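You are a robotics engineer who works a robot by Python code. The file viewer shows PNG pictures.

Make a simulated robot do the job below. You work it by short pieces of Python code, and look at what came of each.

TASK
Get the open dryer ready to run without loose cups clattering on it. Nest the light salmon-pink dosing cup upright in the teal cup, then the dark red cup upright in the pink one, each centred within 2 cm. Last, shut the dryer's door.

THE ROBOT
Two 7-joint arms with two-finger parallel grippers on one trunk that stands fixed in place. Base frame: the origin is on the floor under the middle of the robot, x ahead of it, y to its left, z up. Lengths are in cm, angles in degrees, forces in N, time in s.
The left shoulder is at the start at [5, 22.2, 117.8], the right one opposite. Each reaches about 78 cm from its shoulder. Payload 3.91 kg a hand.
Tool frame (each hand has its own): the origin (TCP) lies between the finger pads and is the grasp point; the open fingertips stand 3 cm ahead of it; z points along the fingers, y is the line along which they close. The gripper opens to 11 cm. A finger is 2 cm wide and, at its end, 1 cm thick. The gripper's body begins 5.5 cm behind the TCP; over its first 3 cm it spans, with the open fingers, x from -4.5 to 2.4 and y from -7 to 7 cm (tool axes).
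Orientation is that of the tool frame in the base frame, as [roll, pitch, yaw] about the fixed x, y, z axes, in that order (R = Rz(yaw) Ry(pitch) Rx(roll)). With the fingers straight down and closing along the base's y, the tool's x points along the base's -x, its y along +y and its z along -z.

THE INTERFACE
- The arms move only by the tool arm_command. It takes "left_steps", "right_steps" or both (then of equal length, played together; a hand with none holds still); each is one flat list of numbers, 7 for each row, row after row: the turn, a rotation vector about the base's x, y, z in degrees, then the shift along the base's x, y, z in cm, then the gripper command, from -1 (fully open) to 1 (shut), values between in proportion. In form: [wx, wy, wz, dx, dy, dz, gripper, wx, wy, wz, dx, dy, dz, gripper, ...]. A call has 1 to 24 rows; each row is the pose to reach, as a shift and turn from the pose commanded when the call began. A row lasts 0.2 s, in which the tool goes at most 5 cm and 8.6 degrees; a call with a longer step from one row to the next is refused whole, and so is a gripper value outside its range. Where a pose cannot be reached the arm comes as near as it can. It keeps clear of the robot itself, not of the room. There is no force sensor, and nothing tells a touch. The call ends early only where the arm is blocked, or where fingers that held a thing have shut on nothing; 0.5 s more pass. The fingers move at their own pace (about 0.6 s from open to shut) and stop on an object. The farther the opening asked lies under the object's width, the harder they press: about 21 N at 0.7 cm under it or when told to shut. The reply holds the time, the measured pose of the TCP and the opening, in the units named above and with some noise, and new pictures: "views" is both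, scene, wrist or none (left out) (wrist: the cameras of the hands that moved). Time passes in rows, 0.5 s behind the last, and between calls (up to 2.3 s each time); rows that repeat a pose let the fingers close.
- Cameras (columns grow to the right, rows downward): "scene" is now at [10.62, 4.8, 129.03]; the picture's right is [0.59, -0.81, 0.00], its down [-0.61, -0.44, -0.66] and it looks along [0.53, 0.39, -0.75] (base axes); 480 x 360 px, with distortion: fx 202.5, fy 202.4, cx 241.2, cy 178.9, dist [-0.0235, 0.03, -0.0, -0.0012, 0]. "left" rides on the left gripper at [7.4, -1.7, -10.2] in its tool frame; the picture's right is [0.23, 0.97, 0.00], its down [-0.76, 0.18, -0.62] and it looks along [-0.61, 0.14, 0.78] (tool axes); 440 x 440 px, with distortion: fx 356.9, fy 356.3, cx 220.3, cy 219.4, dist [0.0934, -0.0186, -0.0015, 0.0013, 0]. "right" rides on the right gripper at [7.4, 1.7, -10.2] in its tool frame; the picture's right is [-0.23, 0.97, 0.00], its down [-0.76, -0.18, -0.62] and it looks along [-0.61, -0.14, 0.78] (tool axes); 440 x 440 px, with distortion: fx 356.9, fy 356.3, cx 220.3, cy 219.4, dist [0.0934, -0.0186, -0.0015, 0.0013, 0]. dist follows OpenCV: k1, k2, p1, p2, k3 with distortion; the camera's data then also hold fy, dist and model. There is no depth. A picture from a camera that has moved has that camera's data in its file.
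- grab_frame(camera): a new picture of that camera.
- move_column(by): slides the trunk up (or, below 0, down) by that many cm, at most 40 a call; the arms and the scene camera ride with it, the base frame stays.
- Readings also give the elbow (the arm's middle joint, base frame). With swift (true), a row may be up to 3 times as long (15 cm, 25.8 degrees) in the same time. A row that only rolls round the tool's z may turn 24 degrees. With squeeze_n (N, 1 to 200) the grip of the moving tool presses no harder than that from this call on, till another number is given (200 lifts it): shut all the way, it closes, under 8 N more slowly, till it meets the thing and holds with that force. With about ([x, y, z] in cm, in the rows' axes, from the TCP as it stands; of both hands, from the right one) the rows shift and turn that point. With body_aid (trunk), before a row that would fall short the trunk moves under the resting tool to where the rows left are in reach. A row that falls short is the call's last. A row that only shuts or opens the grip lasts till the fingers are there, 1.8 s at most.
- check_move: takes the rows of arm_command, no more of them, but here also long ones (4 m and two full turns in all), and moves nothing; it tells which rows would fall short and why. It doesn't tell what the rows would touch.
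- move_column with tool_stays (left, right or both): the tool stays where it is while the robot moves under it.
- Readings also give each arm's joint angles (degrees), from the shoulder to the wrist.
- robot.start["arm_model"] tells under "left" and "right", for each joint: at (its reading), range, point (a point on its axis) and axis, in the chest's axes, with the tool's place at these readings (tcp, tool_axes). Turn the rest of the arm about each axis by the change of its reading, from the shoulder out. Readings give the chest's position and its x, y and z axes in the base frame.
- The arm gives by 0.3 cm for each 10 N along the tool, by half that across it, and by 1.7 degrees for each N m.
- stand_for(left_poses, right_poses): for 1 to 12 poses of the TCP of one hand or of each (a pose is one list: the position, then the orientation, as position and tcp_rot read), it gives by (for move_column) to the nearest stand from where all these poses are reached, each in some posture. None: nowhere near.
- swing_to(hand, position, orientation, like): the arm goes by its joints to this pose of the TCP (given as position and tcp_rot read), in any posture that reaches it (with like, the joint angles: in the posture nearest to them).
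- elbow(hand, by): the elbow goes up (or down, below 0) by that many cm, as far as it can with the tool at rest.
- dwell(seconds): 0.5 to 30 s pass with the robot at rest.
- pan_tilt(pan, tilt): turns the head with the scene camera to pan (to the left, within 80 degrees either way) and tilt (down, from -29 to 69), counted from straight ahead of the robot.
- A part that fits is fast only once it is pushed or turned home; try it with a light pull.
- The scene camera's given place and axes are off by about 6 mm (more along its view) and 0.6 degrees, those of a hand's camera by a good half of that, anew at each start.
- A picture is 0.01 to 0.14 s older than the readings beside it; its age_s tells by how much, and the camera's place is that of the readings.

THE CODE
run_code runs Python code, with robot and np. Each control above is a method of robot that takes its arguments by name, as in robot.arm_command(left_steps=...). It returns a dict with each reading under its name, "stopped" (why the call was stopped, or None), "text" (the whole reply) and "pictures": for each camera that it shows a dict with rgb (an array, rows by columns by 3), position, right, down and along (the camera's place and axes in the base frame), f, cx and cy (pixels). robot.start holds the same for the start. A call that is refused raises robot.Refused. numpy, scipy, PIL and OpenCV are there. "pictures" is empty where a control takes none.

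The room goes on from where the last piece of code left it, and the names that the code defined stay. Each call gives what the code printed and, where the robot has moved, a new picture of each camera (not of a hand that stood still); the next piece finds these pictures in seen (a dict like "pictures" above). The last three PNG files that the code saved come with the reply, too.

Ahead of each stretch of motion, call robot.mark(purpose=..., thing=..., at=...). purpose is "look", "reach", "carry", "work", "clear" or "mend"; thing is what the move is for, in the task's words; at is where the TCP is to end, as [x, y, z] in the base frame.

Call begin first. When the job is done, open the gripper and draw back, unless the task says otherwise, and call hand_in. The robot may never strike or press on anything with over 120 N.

Request:
begin()

```text
The code runs in /workdir/runs/start0.
time_s: 0.0
left_position: [15.81, 22.93, 121.69]
left_tcp_rot: [-180.0, -0.1, -180.0]
left_finger_gap: 11.01
left_joint angles: [20.7, 122.8, 38.3, 136.6, -23.8, 99.1, -121.6]
left_elbow: [0.39, 46.55, 134.32]
right_position: [34.09, 2.03, 124.93]
right_tcp_rot: [179.9, 0.1, 179.9]
right_finger_gap: 11.01
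right_joint angles: [125.4, 9.4, -81.5, 84.7, -55.3, 105.3, -97.1]
right_elbow: [29.11, -25.43, 135.02]
trunk travel left (down, up): [-42.0, 6.3]
chest position: [0.02, 0.04, 117.67]
chest axes: [[1.0, -0.0002, 0.0], [0.0002, 1.0, 0.0], [0.0, 0.0, 1.0]]
head pan, tilt: [36.0, 49.0]
at 0 s; pictures: scene, right, left
```

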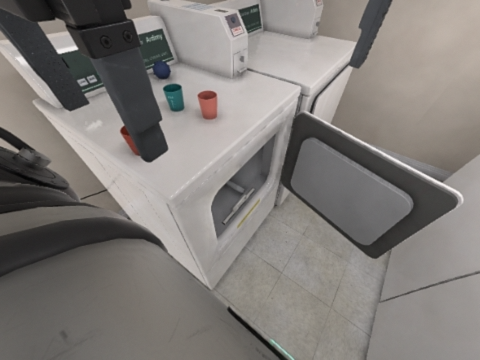

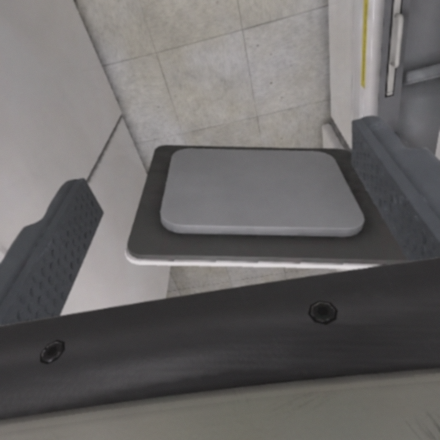

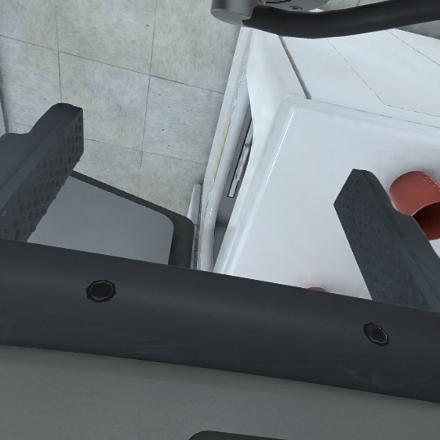

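```python
import cv2, json
from PIL import Image
st=robot.start
print(st.keys())
print(st['text'])
print(st['arm_model'])
for k,p in st['pictures'].items():
    print(k,{a:b for a,b in p.items() if a!='rgb'})
    Image.fromarray(p['rgb']).resize((p['rgb'].shape[1]*3,p['rgb'].shape[0]*3),Image.BICUBIC).save(f'{k}0.png')
```

```text
dict_keys(['stopped', 'text', 'time_s', 'left_position', 'left_tcp_rot', 'left_finger_gap', 'left_joint angles', 'left_elbow', 'right_position', 'right_tcp_rot', 'right_finger_gap', 'right_joint angles', 'right_elbow', 'trunk travel left (down, up)', 'chest position', 'chest axes', 'head pan, tilt', 'pictures', 'arm_model'])
time_s: 0.0
left_position: [15.81, 22.93, 121.69]
left_tcp_rot: [-180.0, -0.1, -180.0]
left_finger_gap: 11.01
left_joint angles: [20.7, 122.8, 38.3, 136.6, -23.8, 99.1, -121.6]
left_elbow: [0.39, 46.55, 134.32]
right_position: [34.09, 2.03, 124.93]
right_tcp_rot: [179.9, 0.1, 179.9]
right_finger_gap: 11.01
right_joint angles: [125.4, 9.4, -81.5, 84.7, -55.3, 105.3, -97.1]
right_elbow: [29.11, -25.43, 135.02]
trunk travel left (down, up): [-42.0, 6.3]
chest position: [0.02, 0.04, 117.67]
chest axes: [[1.0, -0.0002, 0.0], [0.0002, 1.0, 0.0], [0.0, 0.0, 1.0]]
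head pan, tilt: [36.0, 49.0]
{'left': {'at': [20.69, 122.77, 38.3, 136.57, -23.79, 99.09, -121.57], 'range': [[-66.0, 170.0], [-23.0, 147.0], [-147.0, 147.0], [2.0, 144.0], [-164.0, 164.0], [-115.0, 115.0], [-172.0, 172.0]], 'point': [[5.0, 15.78, 0.0], [5.0, 22.22, 0.0], [3.29, 29.73, 4.52], [0.41, 46.58, 16.6], [5.71, 39.49, 19.86], [15.83, 23.02, 22.96], [15.83, 23.02, 17.46]], 'axis': [[0.0, -1.0, 0.0], [0.9355, 0.0, 0.3533], [0.1912, -0.8409, -0.5063], [0.813, 0.4247, -0.3983], [-0.517, 0.8413, -0.1582], [0.852, 0.5235, 0.0], [-0.0001, 0.0001, 1.0]], 'slides': [False, False, False, False, False, False, False], 'tcp': [15.83, 23.02, 3.96], 'tool_axes': [[-1.0, 0.0001, -0.0001], [0.0001, 1.0, -0.0001], [0.0001, -0.0001, -1.0]]}, 'right': {'at': [125.4, 9.43, -81.47, 84.75, -55.31, 105.3, -97.09], 'range': [[-66.0, 170.0], [-23.0, 147.0], [-147.0, 147.0], [2.0, 144.0], [-164.0, 164.0], [-115.0, 115.0], [-172.0, 172.0]], 'point': [[5.0, -15.78, 0.0], [5.0, -22.22, 0.0], [12.18, -23.69, 5.1], [29.02, -25.15, 17.44], [31.72, -16.84, 20.99], [34.06, 1.89, 26.2], [34.07, 1.9, 20.7]], 'axis': [[0.0, -1.0, 0.0], [0.5793, 0.0, -0.8151], [0.8041, -0.1639, 0.5715], [-0.5927, -0.1463, 0.792], [0.1197, 0.9565, 0.2662], [-0.9922, 0.1244, -0.0009], [0.0012, 0.0024, -1.0]], 'slides': [False, False, False, False, False, False, False], 'tcp': [34.08, 1.94, 7.2], 'tool_axes': [[-1.0, 0.001, -0.0012], [0.001, 1.0, 0.0024], [0.0012, 0.0024, -1.0]]}}
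scene {'position': array([ 10.62,   4.8 , 129.03]), 'right': array([ 0.5872, -0.8095,  0.    ]), 'down': array([-0.6107, -0.443 , -0.6564]), 'along': array([ 0.5313,  0.3854, -0.7544]), 'f': 202.5, 'cx': 241.2, 'cy': 178.9, 'fy': 202.4, 'dist': array([-0.0235,  0.03  , -0.    , -0.0012,  0.    ]), 'model': 'radial', 'age_s': 0.022}
right {'position': array([ 26.75,   3.55, 135.08]), 'right': array([0.2287, 0.9735, 0.0014]), 'down': array([ 0.7605, -0.1796,  0.6239]), 'along': array([ 0.6076, -0.1417, -0.7814]), 'f': 356.9, 'cx': 220.3, 'cy': 219.4, 'fy': 356.3, 'dist': array([ 0.0934, -0.0186, -0.0015,  0.0013,  0.    ]), 'model': 'radial', 'age_s': 0.022}
left {'position': array([  8.37,  21.11, 131.96]), 'right': array([-2.277e-01,  9.737e-01, -7.000e-04]), 'down': array([0.7612, 0.1785, 0.6234]), 'along': array([ 0.6072,  0.1414, -0.7819]), 'f': 356.9, 'cx': 220.3, 'cy': 219.4, 'fy': 356.3, 'dist': array([ 0.0934, -0.0186, -0.0015,  0.0013,  0.    ]), 'model': 'radial', 'age_s': 0.033}
at 0 s; pictures: scene0.png, right0.png, left0.png
```

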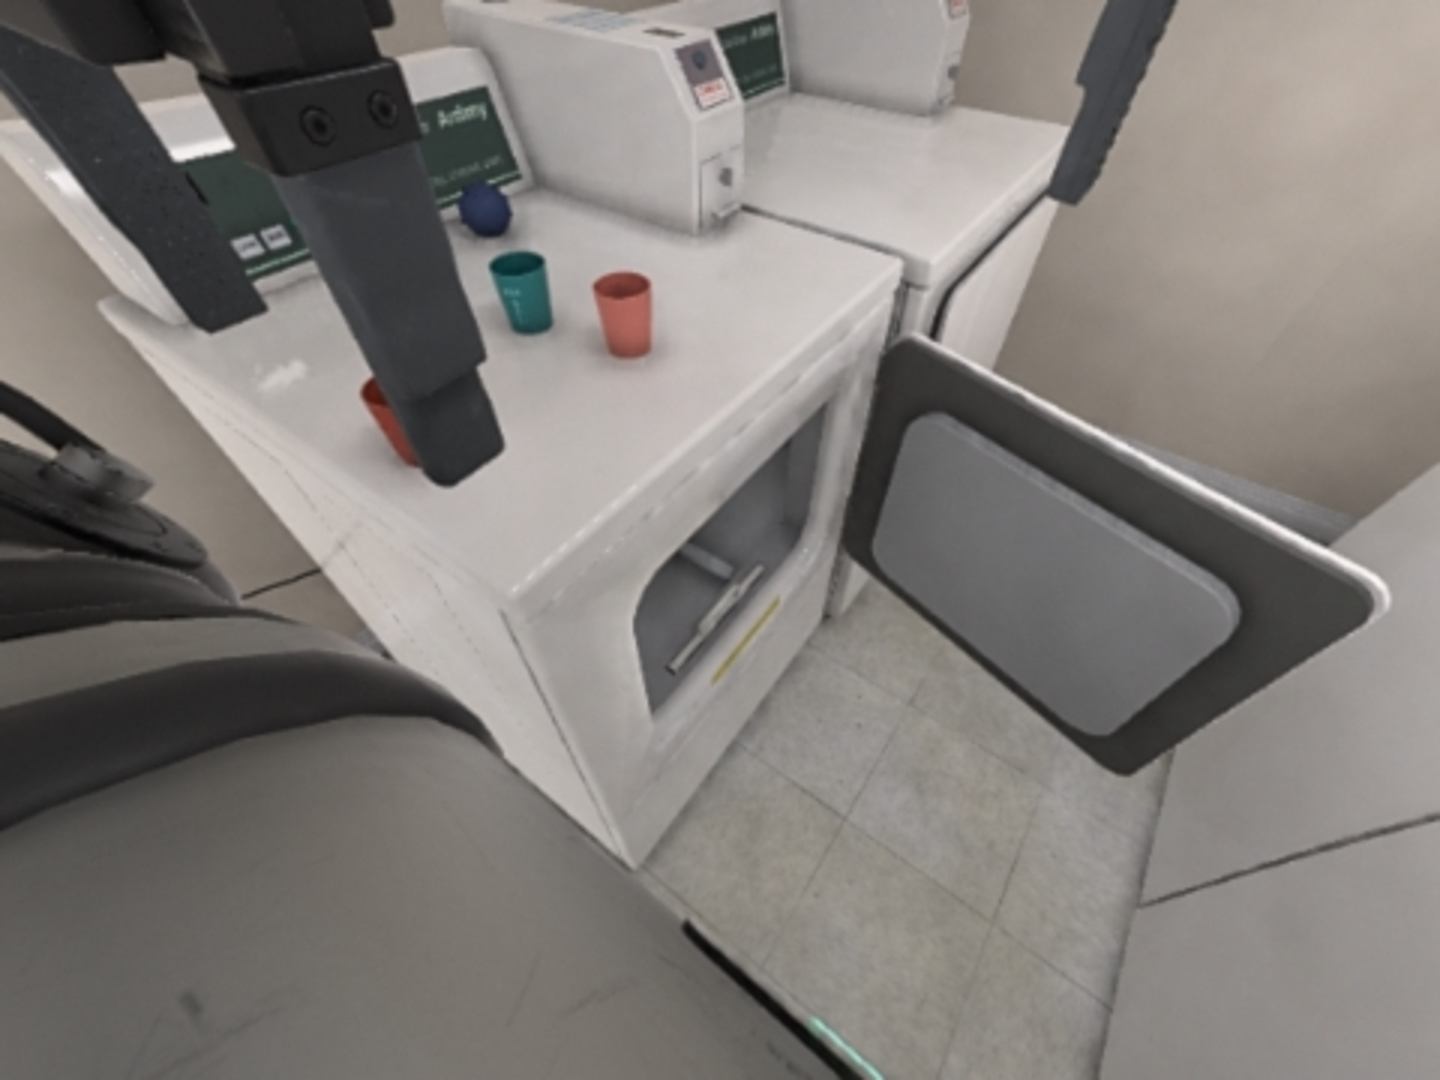

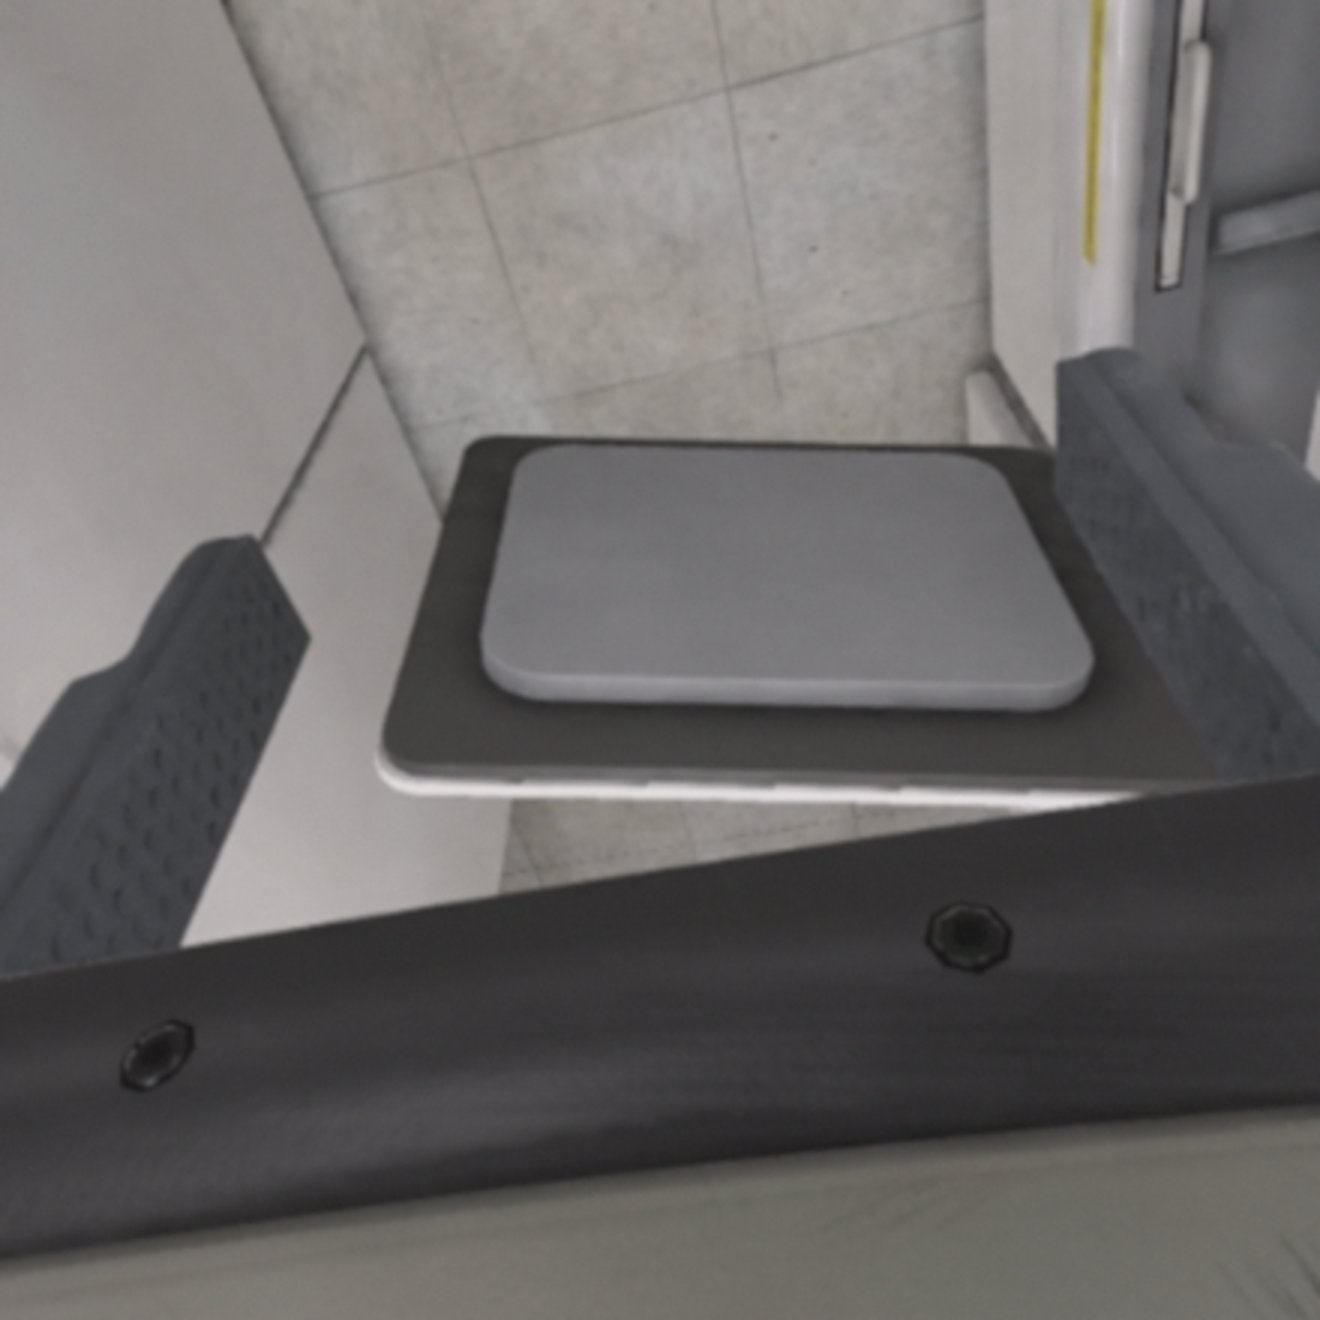

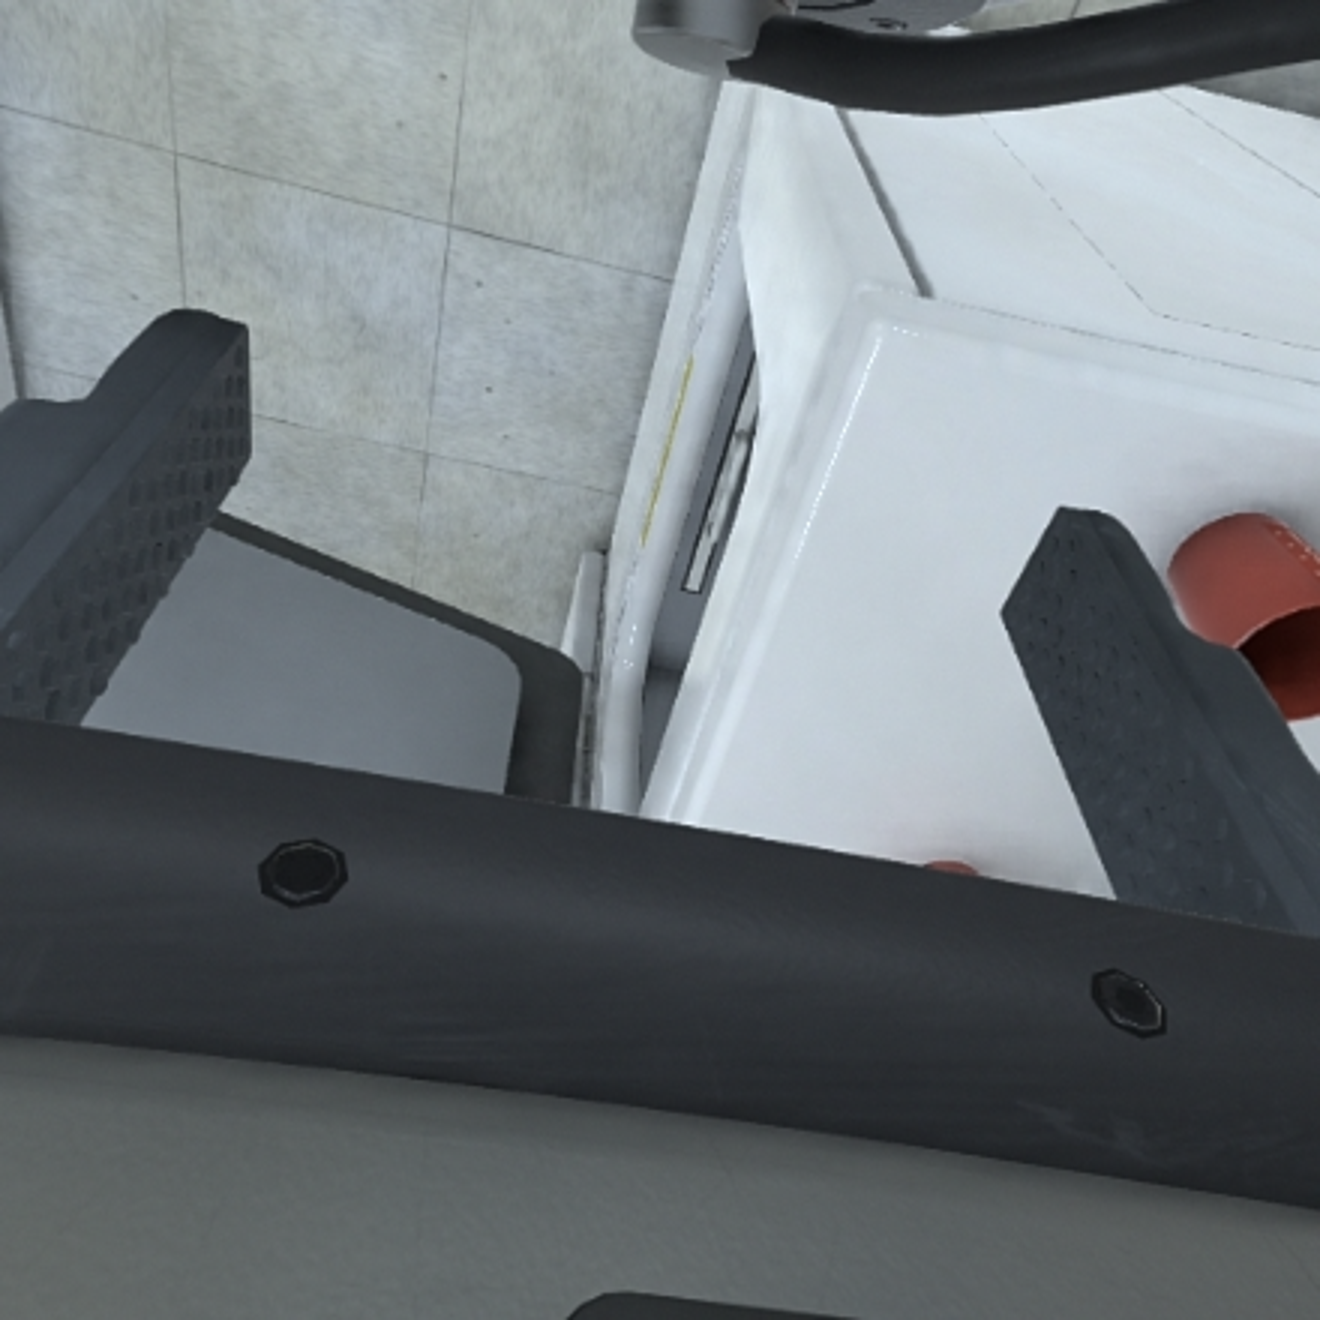

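```python
from scipy.spatial.transform import Rotation as Rot
from scipy.optimize import least_squares
np.set_printoptions(precision=2,suppress=True)
def K(p): return np.array([[p['f'],0,p['cx']],[0,p.get('fy',p['f']),p['cy']],[0,0,1.]])
def Rm(p): return np.array([p['right'],p['down'],p['along']],float)
def ray(p,uv):
    n=cv2.undistortPoints(np.array([[uv]],float),K(p),np.array(p['dist'],float))[0,0]
    d=Rm(p).T@np.array([n[0],n[1],1]); return np.array(p['position'],float),d/np.linalg.norm(d)
def proj(p,P):
    P=np.atleast_2d(np.array(P,float)); Q=(P-p['position'])@Rm(p).T
    return cv2.projectPoints(Q,np.zeros(3),np.zeros(3),K(p),np.array(p['dist'],float))[0][:,0]
def onz(p,uv,z):
    o,d=ray(p,uv); return o+d*(z-o[2])/d[2]
def tri(*obs):
    A=np.zeros((3,3));b=np.zeros(3);rs=[]
    for p,uv in obs:
        o,d=ray(p,uv);M=np.eye(3)-np.outer(d,d);A+=M;b+=M@o;rs.append((M,o))
    X=np.linalg.solve(A,b);return X,[round(float(np.linalg.norm(M@(X-o))),2) for M,o in rs]
def crop(p,box,s,name):
    im=Image.fromarray(p['rgb'] if isinstance(p,dict) else p).crop(box); im=im.resize((im.width*s,im.height*s),Image.BICUBIC); im.save(name); return im
S0,L0,R0=[st['pictures'][k] for k in('scene','left','right')]
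u=lambda x,y,s=3:((x+.5)/s-.5,(y+.5)/s-.5)
print('top corner',tri((S0,u(510,596)),(L0,u(872,305))))
print('floor corner',onz(S0,u(636,868),0), onz(S0,u(826,618),0), onz(L0,u(607,549),0),onz(R0,u(990,355),0))
print('yellow far',tri((S0,u(779,602)),(L0,u(644,543)),(R0,u(1089,262))))
print('yellow near',tri((S0,u(715,681)),(L0,u(691,358))))
print('door top free corner',tri((S0,u(1385,597)),(R0,u(385,778))))
print('door bottom free corner',tri((S0,u(1125,775)),(R0,u(470,440))))
print('tile',tri((S0,u(845,818)),(L0,u(451,225)),(R0,u(726,90))))
for z in (88,90,92,94):
    print(z,'pink',onz(S0,u(629,345),z),'teal',onz(S0,u(532,322),z),'red',onz(S0,u(420,450),z),onz(L0,u(1235,570),z),'corners',onz(S0,u(510,596),z),onz(S0,u(900,262),z),onz(S0,u(102,303),z))
crop(S0,(110,50,240,170),9,'a.png')
```

```text
top corner (array([21.24, 31.62, 93.98]), [0.7, 0.7])
floor corner [23.6  35.14  0.  ] [94.76 34.15  0.  ] [92.68 32.52  0.  ] [92.32 32.06  0.  ]
yellow far (array([66.65, 32.84, 39.33]), [0.91, 0.59, 0.67])
yellow near (array([44.54, 31.8 , 45.17]), [0.84, 0.84])
door top free corner (array([ 72.38, -25.46,  83.51]), [0.7, 0.7])
door bottom free corner (array([ 68.2 , -23.59,  43.56]), [0.87, 0.87])
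tile (array([54.49,  5.8 , -1.11]), [1.6, 1.12, 1.28])
88 pink [58.22 53.96 88.  ] teal [54.95 67.9  88.  ] red [30.82 58.1  88.  ] [30.91 54.61 88.  ] corners [23.91 36.37 88.  ] [99.07 36.59 88.  ] [ 24.6  116.19  88.  ]
90 pink [55.9  51.57 90.  ] teal [52.79 64.82 90.  ] red [29.84 55.5  90.  ] [29.88 53.08 90.  ] corners [23.26 34.83 90.  ] [94.76 35.04 90.  ] [ 23.92 110.76  90.  ]
92 pink [53.58 49.17 92.  ] teal [50.63 61.75 92.  ] red [28.85 52.9  92.  ] [28.86 51.56 92.  ] corners [22.62 33.3  92.  ] [90.45 33.49 92.  ] [ 23.24 105.33  92.  ]
94 pink [51.26 46.77 94.  ] teal [48.46 58.67 94.  ] red [27.87 50.3  94.  ] [27.83 50.04 94.  ] corners [21.97 31.76 94.  ] [86.14 31.94 94.  ] [22.56 99.9  94.  ]
at 0 s; pictures: a.png
```

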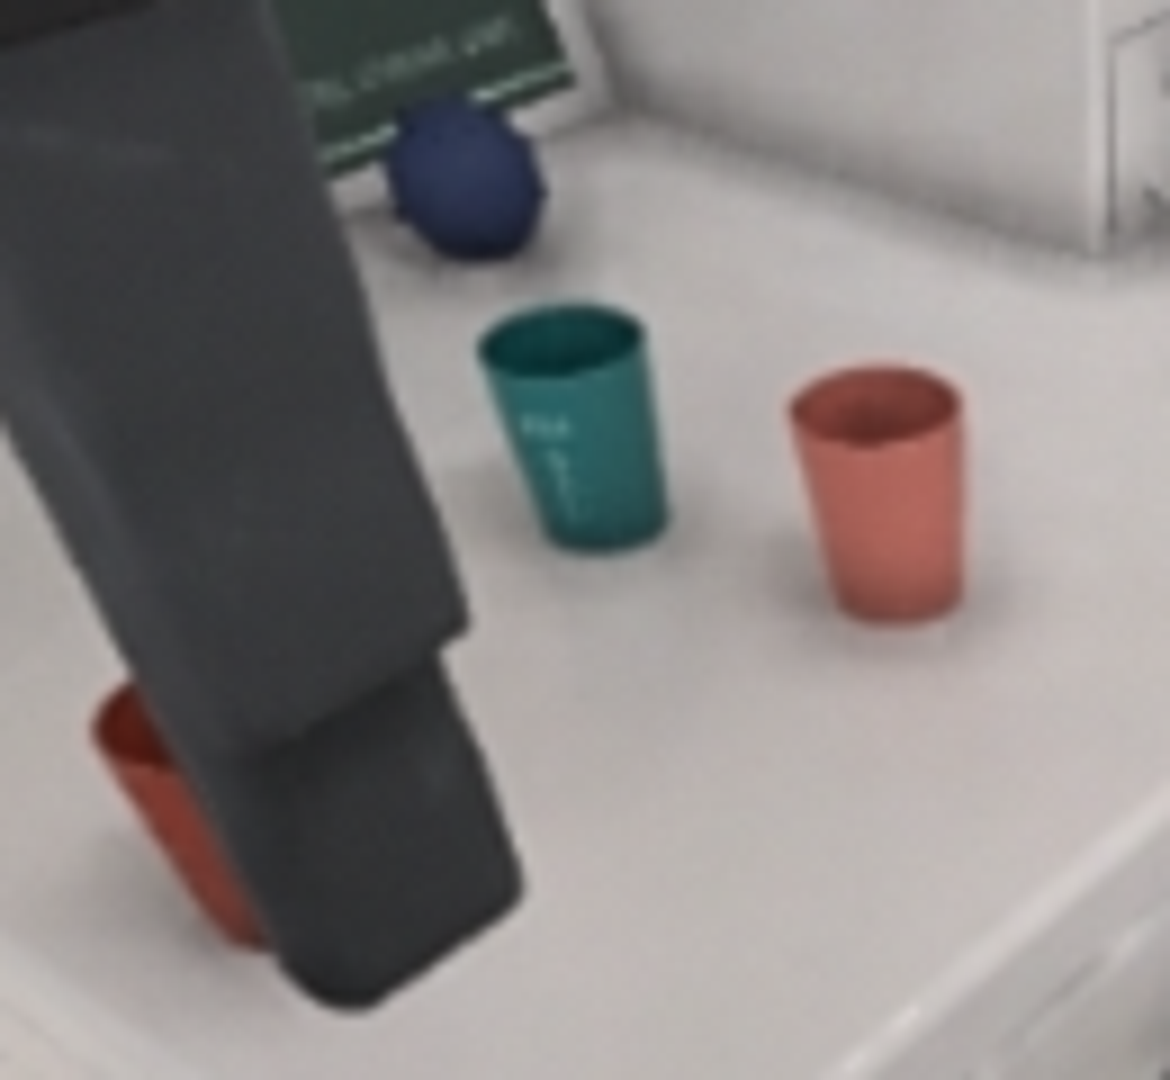

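```python
def avg(cam,n=6):
    fr=[robot.grab_frame(camera=cam)['pictures'][cam] for _ in range(n)]
    p=dict(fr[-1]); p['rgb']=np.clip(np.mean([f['rgb'].astype(float) for f in fr],0)+.5,0,255).astype(np.uint8)
    for k in('position','right','down','along'): p[k]=np.mean([f[k] for f in fr],0)
    return p
S1=avg('scene');L1=avg('left');R1=avg('right')
def circ(c,z,r,n=72):
    a=np.linspace(0,2*np.pi,n,endpoint=False);return np.c_[c[0]+r*np.cos(a),c[1]+r*np.sin(a),np.full(n,z)]
def pdist(poly,pts):
    poly=poly.astype(np.float32).reshape(-1,1,2)
    return np.array([cv2.pointPolygonTest(poly,(float(a),float(b)),True) for a,b in pts])
def sdist(poly,pts):
    A=poly;B=np.roll(poly,-1,0);d=B-A;pts=np.array(pts,float)
    w=pts[:,None]-A[None];t=np.clip((w*d).sum(-1)/((d*d).sum(-1)+1e-12),0,1)
    D=np.linalg.norm(w-t[...,None]*d,axis=-1).min(1)
    return D*np.where(pdist(poly,pts)>0,-1,1)
from scipy.spatial import ConvexHull
def sil(p,x,y,z0,h,r0,r1):
    q=proj(p,np.r_[circ((x,y),z0,r0),circ((x,y),z0+h,r1)]);return q[ConvexHull(q).vertices]
def contour(p,box,fn,thr=None,s=6):
    im=p['rgb'][box[1]:box[3],box[0]:box[2]].astype(np.float32)
    v=cv2.resize(fn(im),None,fx=s,fy=s,interpolation=cv2.INTER_CUBIC)
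    if thr is None:
        bg=np.median(np.r_[v[0],v[-1],v[:,0],v[:,-1]]);fg=np.median(v[v>(bg+v.max())/2]);thr=(bg+fg)/2
    c=max(cv2.findContours((v>thr).astype(np.uint8),cv2.RETR_EXTERNAL,cv2.CHAIN_APPROX_NONE)[0],key=cv2.contourArea)[:,0]
    return (c+.5)/s-.5+np.array(box[:2])
cp=contour(S1,(192,86,224,124),lambda im:-im[...,1]);ct=contour(S1,(158,81,190,116),lambda im:-im[...,0])
for z0 in (91,92,93):
  for n,c,x0 in(('pink',cp,(53.6,49.2)),('teal',ct,(50.6,61.7))):
    r=least_squares(lambda v:sdist(sil(S1,v[0],v[1],z0,v[2],v[3],v[4]),c[::4]),[*x0,8,2.3,3],diff_step=1e-4)
    print(z0,n,r.x,np.std(r.fun))
crop(S1,(100,20,320,200),6,'a.png');crop(S1,(260,90,480,280),6,'b.png')
```

```text
91 pink [54.55 50.34  7.32  2.98  2.88] 0.6602836632291074
91 teal [51.37 62.92  7.42  2.48  2.92] 0.11204252239196813
92 pink [53.39 49.14  7.12  2.9   2.8 ] 0.6602836662062442
92 teal [50.3  61.39  7.23  2.41  2.85] 0.11204252237917338
93 pink [52.24 47.94  6.93  2.82  2.73] 0.660283659105808
93 teal [49.23 59.86  7.03  2.35  2.77] 0.11204252429068848
at 0 s; pictures: a.png, b.png
```

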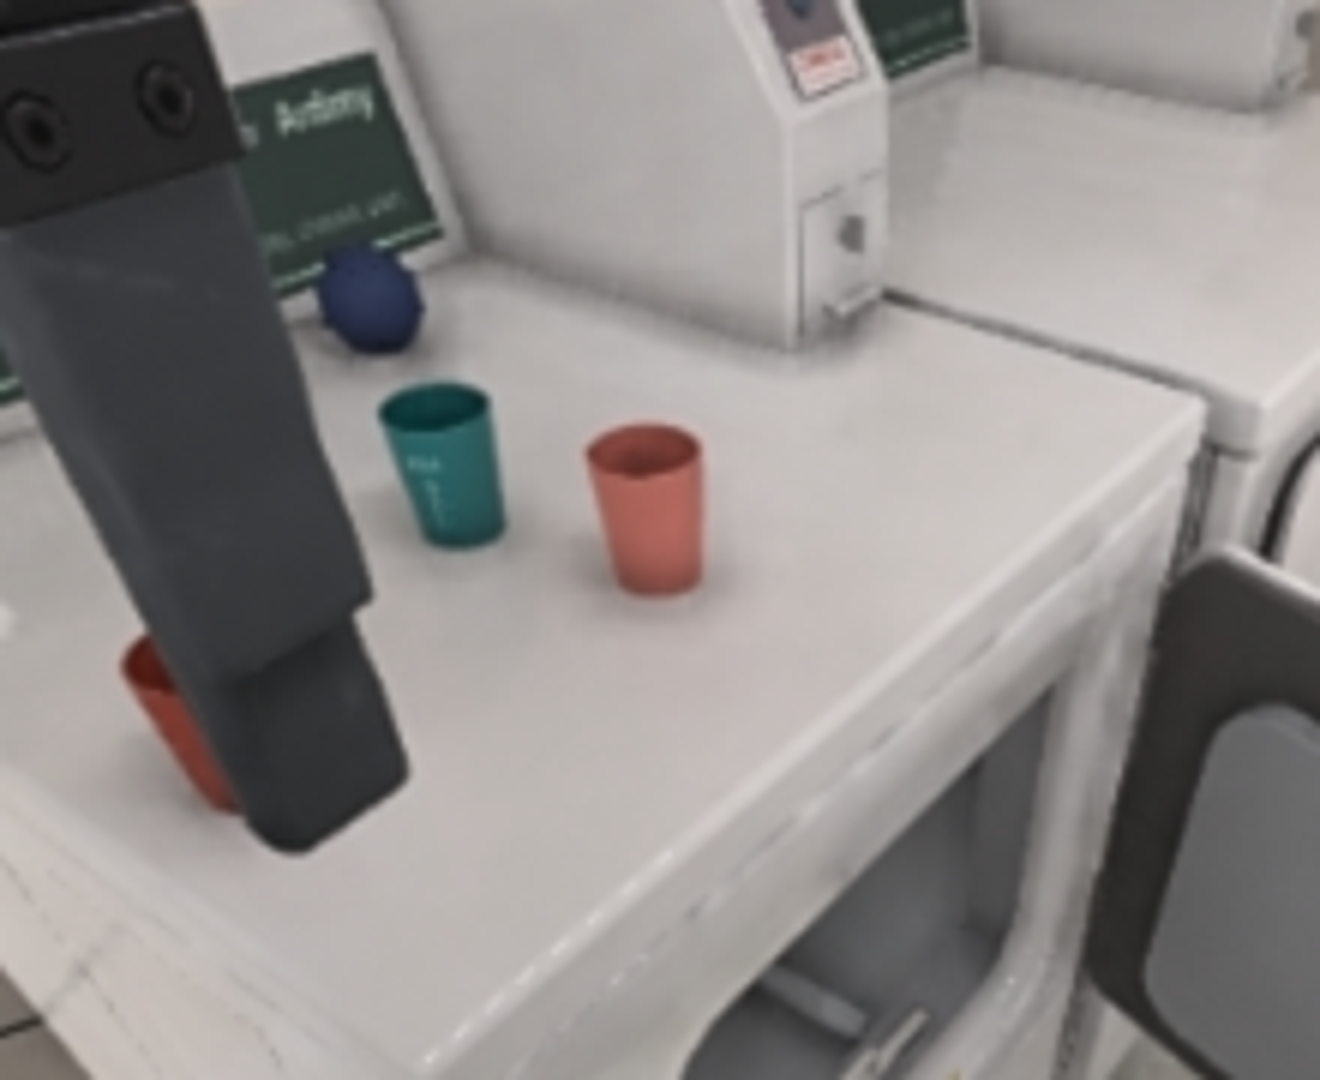

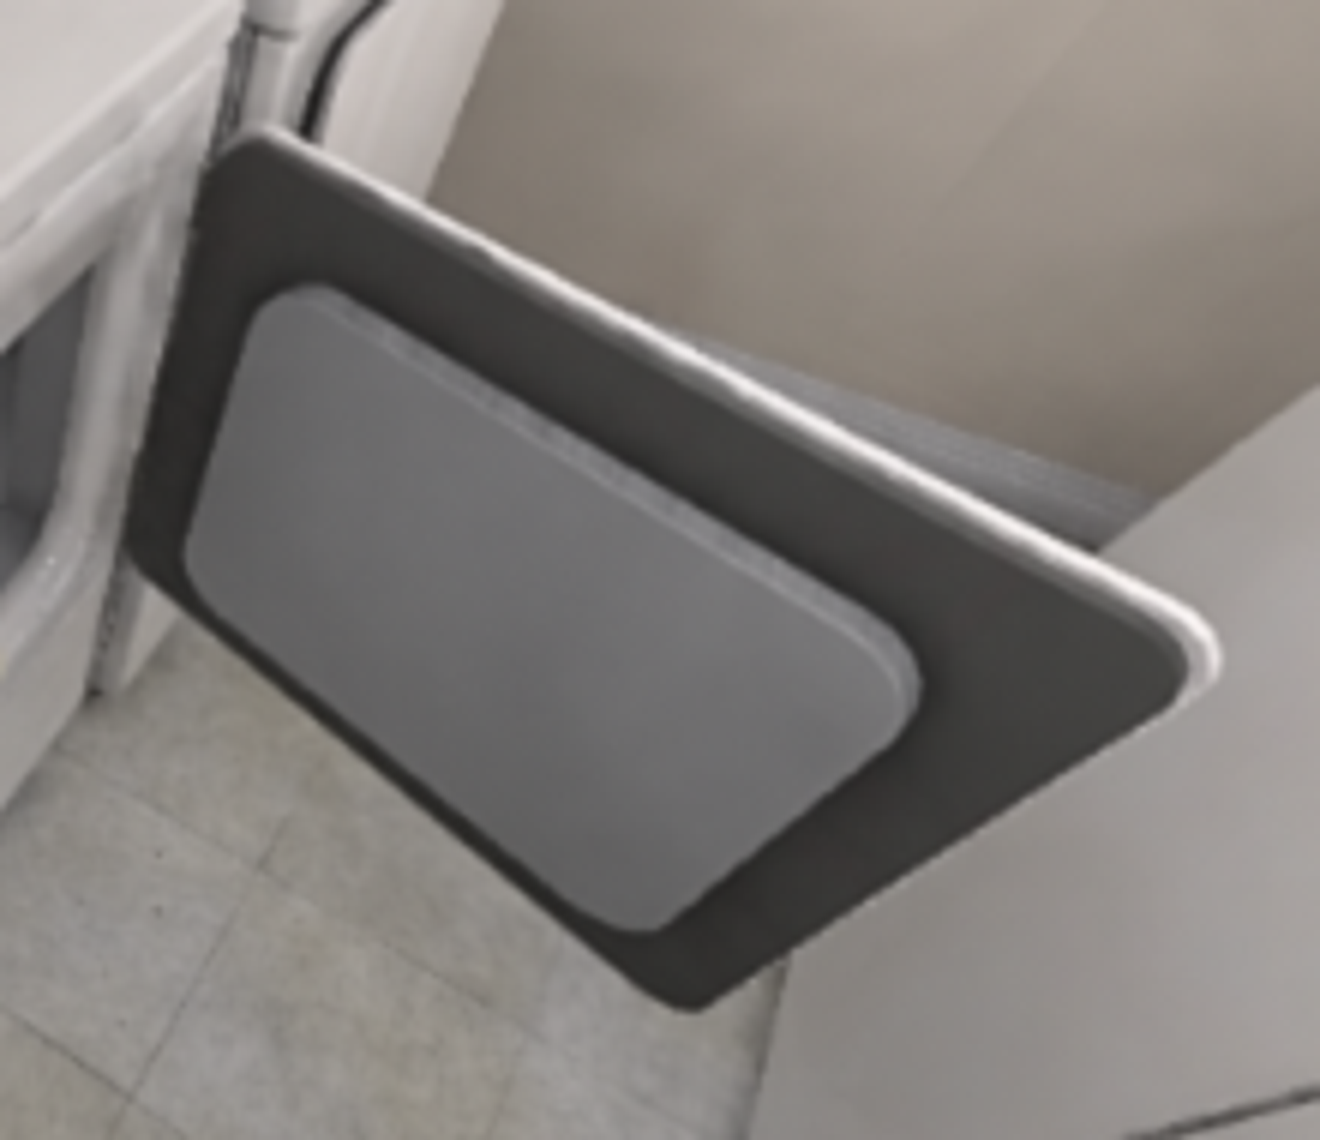

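```python
cp=contour(S1,(192,86,224,124),lambda im:-im[...,1],thr=-128)
cp2=contour(S1,(192,86,224,124),lambda im:im[...,0]-im[...,1])
for z0 in (92,):
  for n,c,x0 in(('pink',cp,(53.6,49.2)),('pink',cp2,(53.6,49.2))):
    r=least_squares(lambda v:sdist(sil(S1,v[0],v[1],z0,v[2],v[3],v[4]),c[::4]),[*x0,8,2.3,3],diff_step=1e-4)
    print(z0,n,r.x,np.std(r.fun))
def Rtool(az,tilt):
    # fingers down, leaning 'tilt' toward azimuth az; camera on the near side
    return Rot.from_euler('z',az,degrees=True)*Rot.from_euler('y',-tilt,degrees=True)*Rot.from_matrix(np.diag([-1.,1,-1]))
def eul(R): return list(map(float,R.as_euler('xyz',degrees=True)))
AM=st['arm_model']
def fk(hand,q,chest=(0,0,117.7)):
    m=AM[hand];R=np.eye(3);t=np.zeros(3);pts=[]
    for i in range(7):
        p=np.array(m['point'][i]);a=np.array(m['axis'][i]);a=a/np.linalg.norm(a)
        pts.append(R@p+t+chest)
        Ri=Rot.from_rotvec(a*np.radians(q[i]-m['at'][i])).as_matrix()
        t=R@(p-Ri@p)+t;R=R@Ri
    return R@np.array(m['tcp'])+t+chest,Rot.from_matrix(R@np.array(m['tool_axes']).T),np.array(pts)
def ik(hand,P,R,q0,chest=(0,0,117.7),w=0.002):
    lo,hi=np.array(AM[hand]['range']).T;q0=np.clip(q0,lo+2.1,hi-2.1)
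    def f(q):
        p,r,_=fk(hand,q,chest);return np.r_[p-P,(r*R.inv()).as_rotvec()*30,(q-q0)*w]
    r=least_squares(f,q0,bounds=(lo+2,hi-2));return r.x,np.linalg.norm(r.fun[:6])
for flip in (0,1):
 for tilt in (0,15,30,45,70):
  q=np.array(st['left_joint angles'])
  if flip: q[6]+=180
  for n,P in(('pink',(53.5,49.2,101)),('teal+',(50.3,61.4,110)),('teal',(50.3,61.4,103)),('red',(29,52,101))):
    R=Rtool(38,tilt)
    if flip: R=R*Rot.from_euler('z',180,degrees=True)
    q,e=ik('left',np.array(P),R,q);print(flip,tilt,n,q.round(),round(e,2),fk('left',q)[2][3])
```

```text
92 pink [53.34 49.01  7.14  2.64  2.81] 0.42723521339886467
92 pink [53.55 49.07  6.95  2.42  3.  ] 0.15223196520083807
0 0 pink [ -64.  139.   25.   46.  -42.   75. -156.] 0.0 [ 26.48  41.12 126.15]
0 0 teal+ [ -64.  131.   45.   26.  -62.   92. -170.] 2.59 [ 23.98  43.91 125.39]
0 0 teal [ -64.  130.   25.   34.  -44.   79. -170.] 2.49 [ 23.73  44.33 124.81]
0 0 red [  -7.  139.  -39.  106.  -37.   46. -164.] 0.0 [  9.29  42.73 138.94]
0 15 pink [ -51.  134.   19.   68.  -58.   55. -140.] 0.0 [ 22.74  43.14 129.42]
0 15 teal+ [ -50.  128.   23.   43.  -53.   72. -166.] 0.0 [ 20.82  45.05 128.59]
0 15 teal [ -55.  126.   22.   48.  -53.   63. -163.] 0.0 [ 20.84  45.97 126.35]
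0 15 red [  -3.  144.  -45.  118.  -48.   25. -154.] 0.0 [  7.55  40.93 140.79]
0 30 pink [ -44.  131.   15.   84.  -84.   42. -116.] 0.0 [ 20.31  44.37 130.54]
0 30 teal+ [ -34.  119.   18.   67.  -75.   56. -149.] 0.0 [ 15.12  47.86 129.11]
0 30 teal [ -42.  117.   17.   69.  -78.   47. -144.] 0.0 [ 15.9   48.37 127.03]
0 30 red [  13.  137.  -52.  128. -108.   24. -104.] 0.0 [  1.59  43.64 138.19]
0 45 pink [ -47.  121.   23.   95. -123.   47.  -91.] 0.0 [ 17.9   47.33 127.34]
0 45 teal+ [ -29.  106.   25.   82. -108.   53. -131.] 0.0 [ 10.98  50.62 124.59]
0 45 teal [ -39.  105.   23.   83. -114.   44. -122.] 0.0 [ 11.75  50.76 123.2 ]
0 45 red [ -58.   50.   65.  136. -136.   73. -132.] 0.0 [ -9.54  46.28 107.7 ]
0 70 pink [ -49.  145.   -3.  104. -162.   53.  -27.] 0.3 [ 24.59  39.4  132.23]
0 70 teal+ [ -19.  122.  -14.   96. -162.   34.  -59.] 0.0 [ 11.78  47.73 131.6 ]
0 70 teal [ -64.   94.   50.   93. -162.   42.  -93.] 1.35 [  8.6   51.83 118.01]
0 70 red [ -32.   18.   51.  140. -162.   56. -158.] 0.01 [-8.86 32.67 93.44]
1 0 pink [-64. 139.  25.  46. -42.  75.  24.] 0.0 [ 26.47  41.13 126.15]
1 0 teal+ [-64. 139.   0.  18. -17.  90.  -0.] 2.11 [ 26.17  41.61 125.8 ]
1 0 teal [-64. 137.  -0.  31. -18.  77.   2.] 2.15 [ 25.56  42.38 125.5 ]
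1 0 red [-14. 145. -41. 106. -23.  42.   6.] 0.0 [ 12.08  40.38 140.29]
1 15 pink [-51. 134.  19.  68. -58.  55.  40.] 0.0 [ 22.74  43.15 129.42]
1 15 teal+ [-50. 128.  23.  43. -53.  72.  14.] 0.0 [ 20.81  45.05 128.59]
1 15 teal [-55. 126.  22.  48. -53.  63.  17.] 0.0 [ 20.84  45.97 126.35]
1 15 red [ -3. 144. -45. 118. -48.  25.  26.] 0.0 [  7.55  40.93 140.79]
1 30 pink [  51.   59.  -33.   84. -135.   89.   46.] 0.0 [ 18.75  47.13 108.74]
1 30 teal+ [  65.   65.  -29.   67. -131.   91.   23.] 0.0 [ 17.94  48.77 113.47]
1 30 teal [  52.   67.  -28.   69. -127.   81.   28.] 0.0 [ 15.82  49.29 111.36]
1 30 red [  59.  120.  -71.  128. -110.   56.   59.] 0.0 [ -6.14  48.84 125.27]
1 45 pink [ -47.  121.   23.   95. -123.   47.   89.] 0.0 [ 17.9   47.34 127.34]
1 45 teal+ [ -29.  106.   25.   82. -108.   53.   49.] 0.0 [ 10.98  50.62 124.59]
1 45 teal [ -39.  105.   23.   83. -114.   44.   58.] 0.0 [ 11.75  50.76 123.19]
1 45 red [ -58.   50.   65.  136. -136.   73.   48.] 0.0 [ -9.54  46.27 107.7 ]
1 70 pink [ -49.  145.   -3.  104. -162.   53.  153.] 0.3 [ 24.59  39.4  132.23]
1 70 teal+ [ -19.  122.  -14.   96. -162.   34.  121.] 0.0 [ 11.77  47.74 131.59]
1 70 teal [ -64.   94.   50.   93. -162.   42.   87.] 1.35 [  8.59  51.83 118.01]
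1 70 red [ -32.   18.   51.  140. -162.   56.   22.] 0.01 [-8.87 32.67 93.44]
at 0 s; pictures: none, as the robot has not moved
```

```python
from scipy.interpolate import CubicSpline, PchipInterpolator
from scipy.spatial.transform import Slerp
CMD={h:[np.array(st[h+'_position'],float),Rot.from_euler('xyz',st[h+'_tcp_rot'],degrees=True),-1.0] for h in('left','right')}
CMD['left'][0]=np.array([15.83,23.0,121.67]);CMD['left'][1]=Rtool(0,0)
def g_of(gap): return float(np.clip(1-2*gap/11,-1,1))
def plan(hand,wps,vmax=4.0,wmax=7.0,nmin=2,ease=True):
    """wps: list of (P,R,g); smooth path from the commanded pose"""
    P0,R0_,g0=CMD[hand]
    Ps=np.array([P0]+[w[0] for w in wps],float);Rs=Rot.concatenate([R0_]+[w[1] for w in wps]);gs=[g0]+[w[2] for w in wps]
    seg=[max(np.linalg.norm(Ps[i+1]-Ps[i])/vmax,np.degrees((Rs[i+1]*Rs[i].inv()).magnitude())/wmax,1e-3) for i in range(len(wps))]
    s=np.r_[0,np.cumsum(seg)];sp=PchipInterpolator(s,Ps);sl=Slerp(s,Rs)
    n=max(nmin,int(np.ceil(s[-1])))
    while True:
        v=np.minimum(np.minimum(np.arange(1,n+1),np.arange(n,0,-1))/2.5,1) if ease else np.ones(n)
        t=np.clip(np.r_[0,np.cumsum(v)]/v.sum()*s[-1],0,s[-1])
        P=sp(t);R=sl(t)
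        if np.linalg.norm(np.diff(P,axis=0),axis=1).max()<=min(vmax*1.1,4.9) and np.degrees((R[1:]*R[:-1].inv()).magnitude()).max()<=min(wmax*1.1,8.5):break
        n+=1
    return [(P[i],R[i],float(np.interp(t[i],s,gs))) for i in range(1,n+1)]
def rows(hand,pl):
    P0,R0_,_=CMD[hand];o=[]
    for P,R,g in pl:o+=[*np.degrees((R*R0_.inv()).as_rotvec()),*(P-P0),g]
    return [round(float(x),3) for x in o]
def run(hand,pl,**kw):
    r=robot.arm_command(**{hand+'_steps':rows(hand,pl)},**kw)
    CMD[hand]=[np.array(pl[-1][0]),pl[-1][1],pl[-1][2]]
    print('stopped',r['stopped'],'| cmd',CMD[hand][0],np.array(eul(CMD[hand][1])));print(r['text']);return r
def camat(hand,P,R):
    p0=dict(st['pictures'][hand]);Pt=np.array(st[hand+'_position']);Rt=Rot.from_euler('xyz',st[hand+'_tcp_rot'],degrees=True)
    D=R*Rt.inv();p0['position']=np.array(P)+D.apply(p0['position']-Pt)
    for k in('right','down','along'):p0[k]=D.apply(p0[k])
    return p0
RG=Rtool(30,25)
ims=[]
for P in((38,41,118),(43,43.5,116),(47,45.5,112),(50,47,107)):
    c=camat('left',P,RG);im=L1['rgb'].copy()
    for xy,col in(((53.5,49.1),(255,120,120)),((50.3,61.4),(0,160,160)),((29,52),(160,0,0))):
        q=sil(c,*xy,92,7.2,2.35,2.85)
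        if np.abs(q).max()<1500:cv2.polylines(im,[q.astype(np.int32)],True,col,2)
    ims.append(im)
Image.fromarray(np.hstack(ims)).save('a.png')
pl=plan('left',[((43,43.5,116),RG,-1)]);print(len(pl))
print(robot.check_move(left_steps=rows('left',pl+[(np.array(P),RG,-1) for P in((53,49,101),(53,49,110),(50,61,110),(50,61,103),(46,59,110),(28,51,110),(28,51,101),(28,51,112),(50,61,112))]))['text'])
```

```text
10
every row is in reach
at 0 s; pictures: scene, a.png
```

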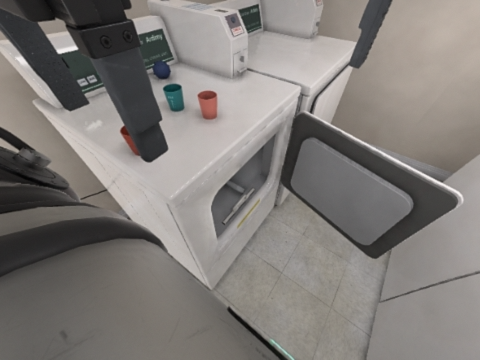

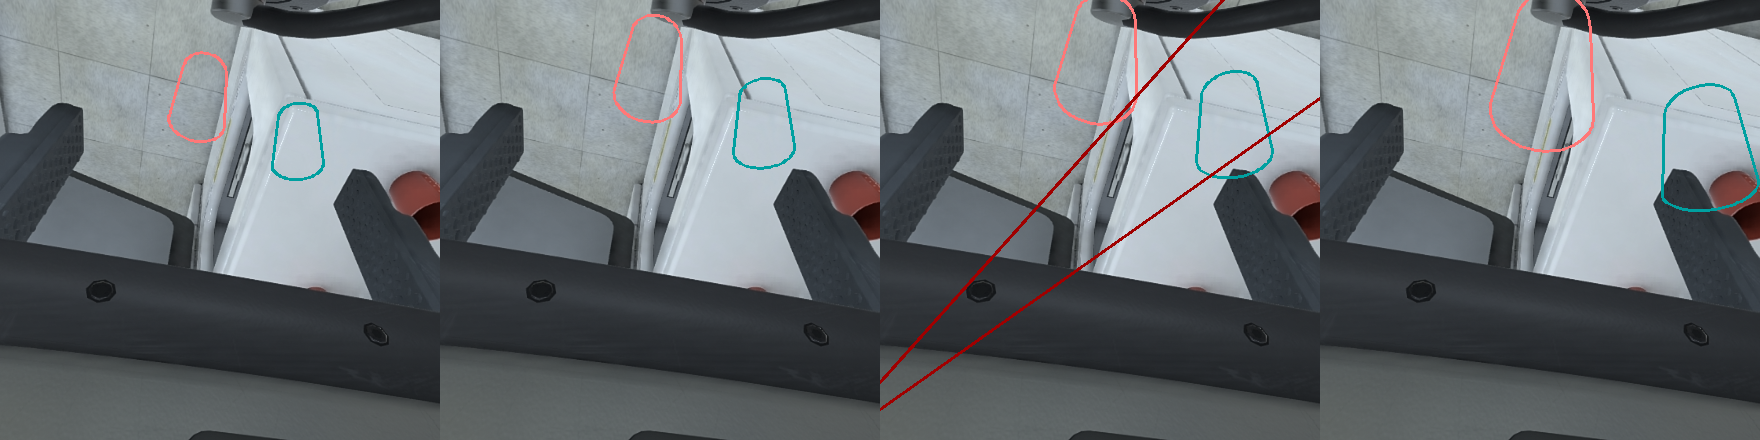

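```python
robot.mark(purpose='reach',thing='light salmon-pink dosing cup',at=[52.8,48.7,101])
r=run('left',plan('left',[((36,39.5,115),RG,-1)]))
LA=avg('left');SA=avg('scene')
crop(LA,(110,20,380,260),5,'a.png');crop(SA,(100,40,260,180),8,'b.png')
```

```text
stopped None | cmd [ 36.   39.5 115. ] [ 180.   25. -150.]
time_s: 2.1
left_position: [35.9, 39.46, 115.02]
left_tcp_rot: [179.8, 24.7, -150.0]
left_finger_gap: 11.01
left_joint angles: [10.7, 105.1, 12.8, 123.9, -86.6, 90.4, -115.5]
left_elbow: [5.69, 50.57, 125.95]
right_position: [34.1, 2.01, 124.93]
right_tcp_rot: [179.9, 0.1, 179.9]
right_finger_gap: 11.01
right_joint angles: [125.4, 9.4, -81.5, 84.8, -55.3, 105.3, -97.1]
right_elbow: [29.11, -25.43, 135.02]
left joints allow a turn about the tool's z of: [50.0, -290.0]
trunk travel left (down, up): [-42.0, 6.3]
chest position: [0.02, 0.02, 117.67]
chest axes: [[1.0, 0.0, 0.0], [0.0, 1.0, 0.0002], [0.0, -0.0002, 1.0]]
head pan, tilt: [36.0, 49.0]
at 2 s; pictures: scene, left, a.png, b.png
```

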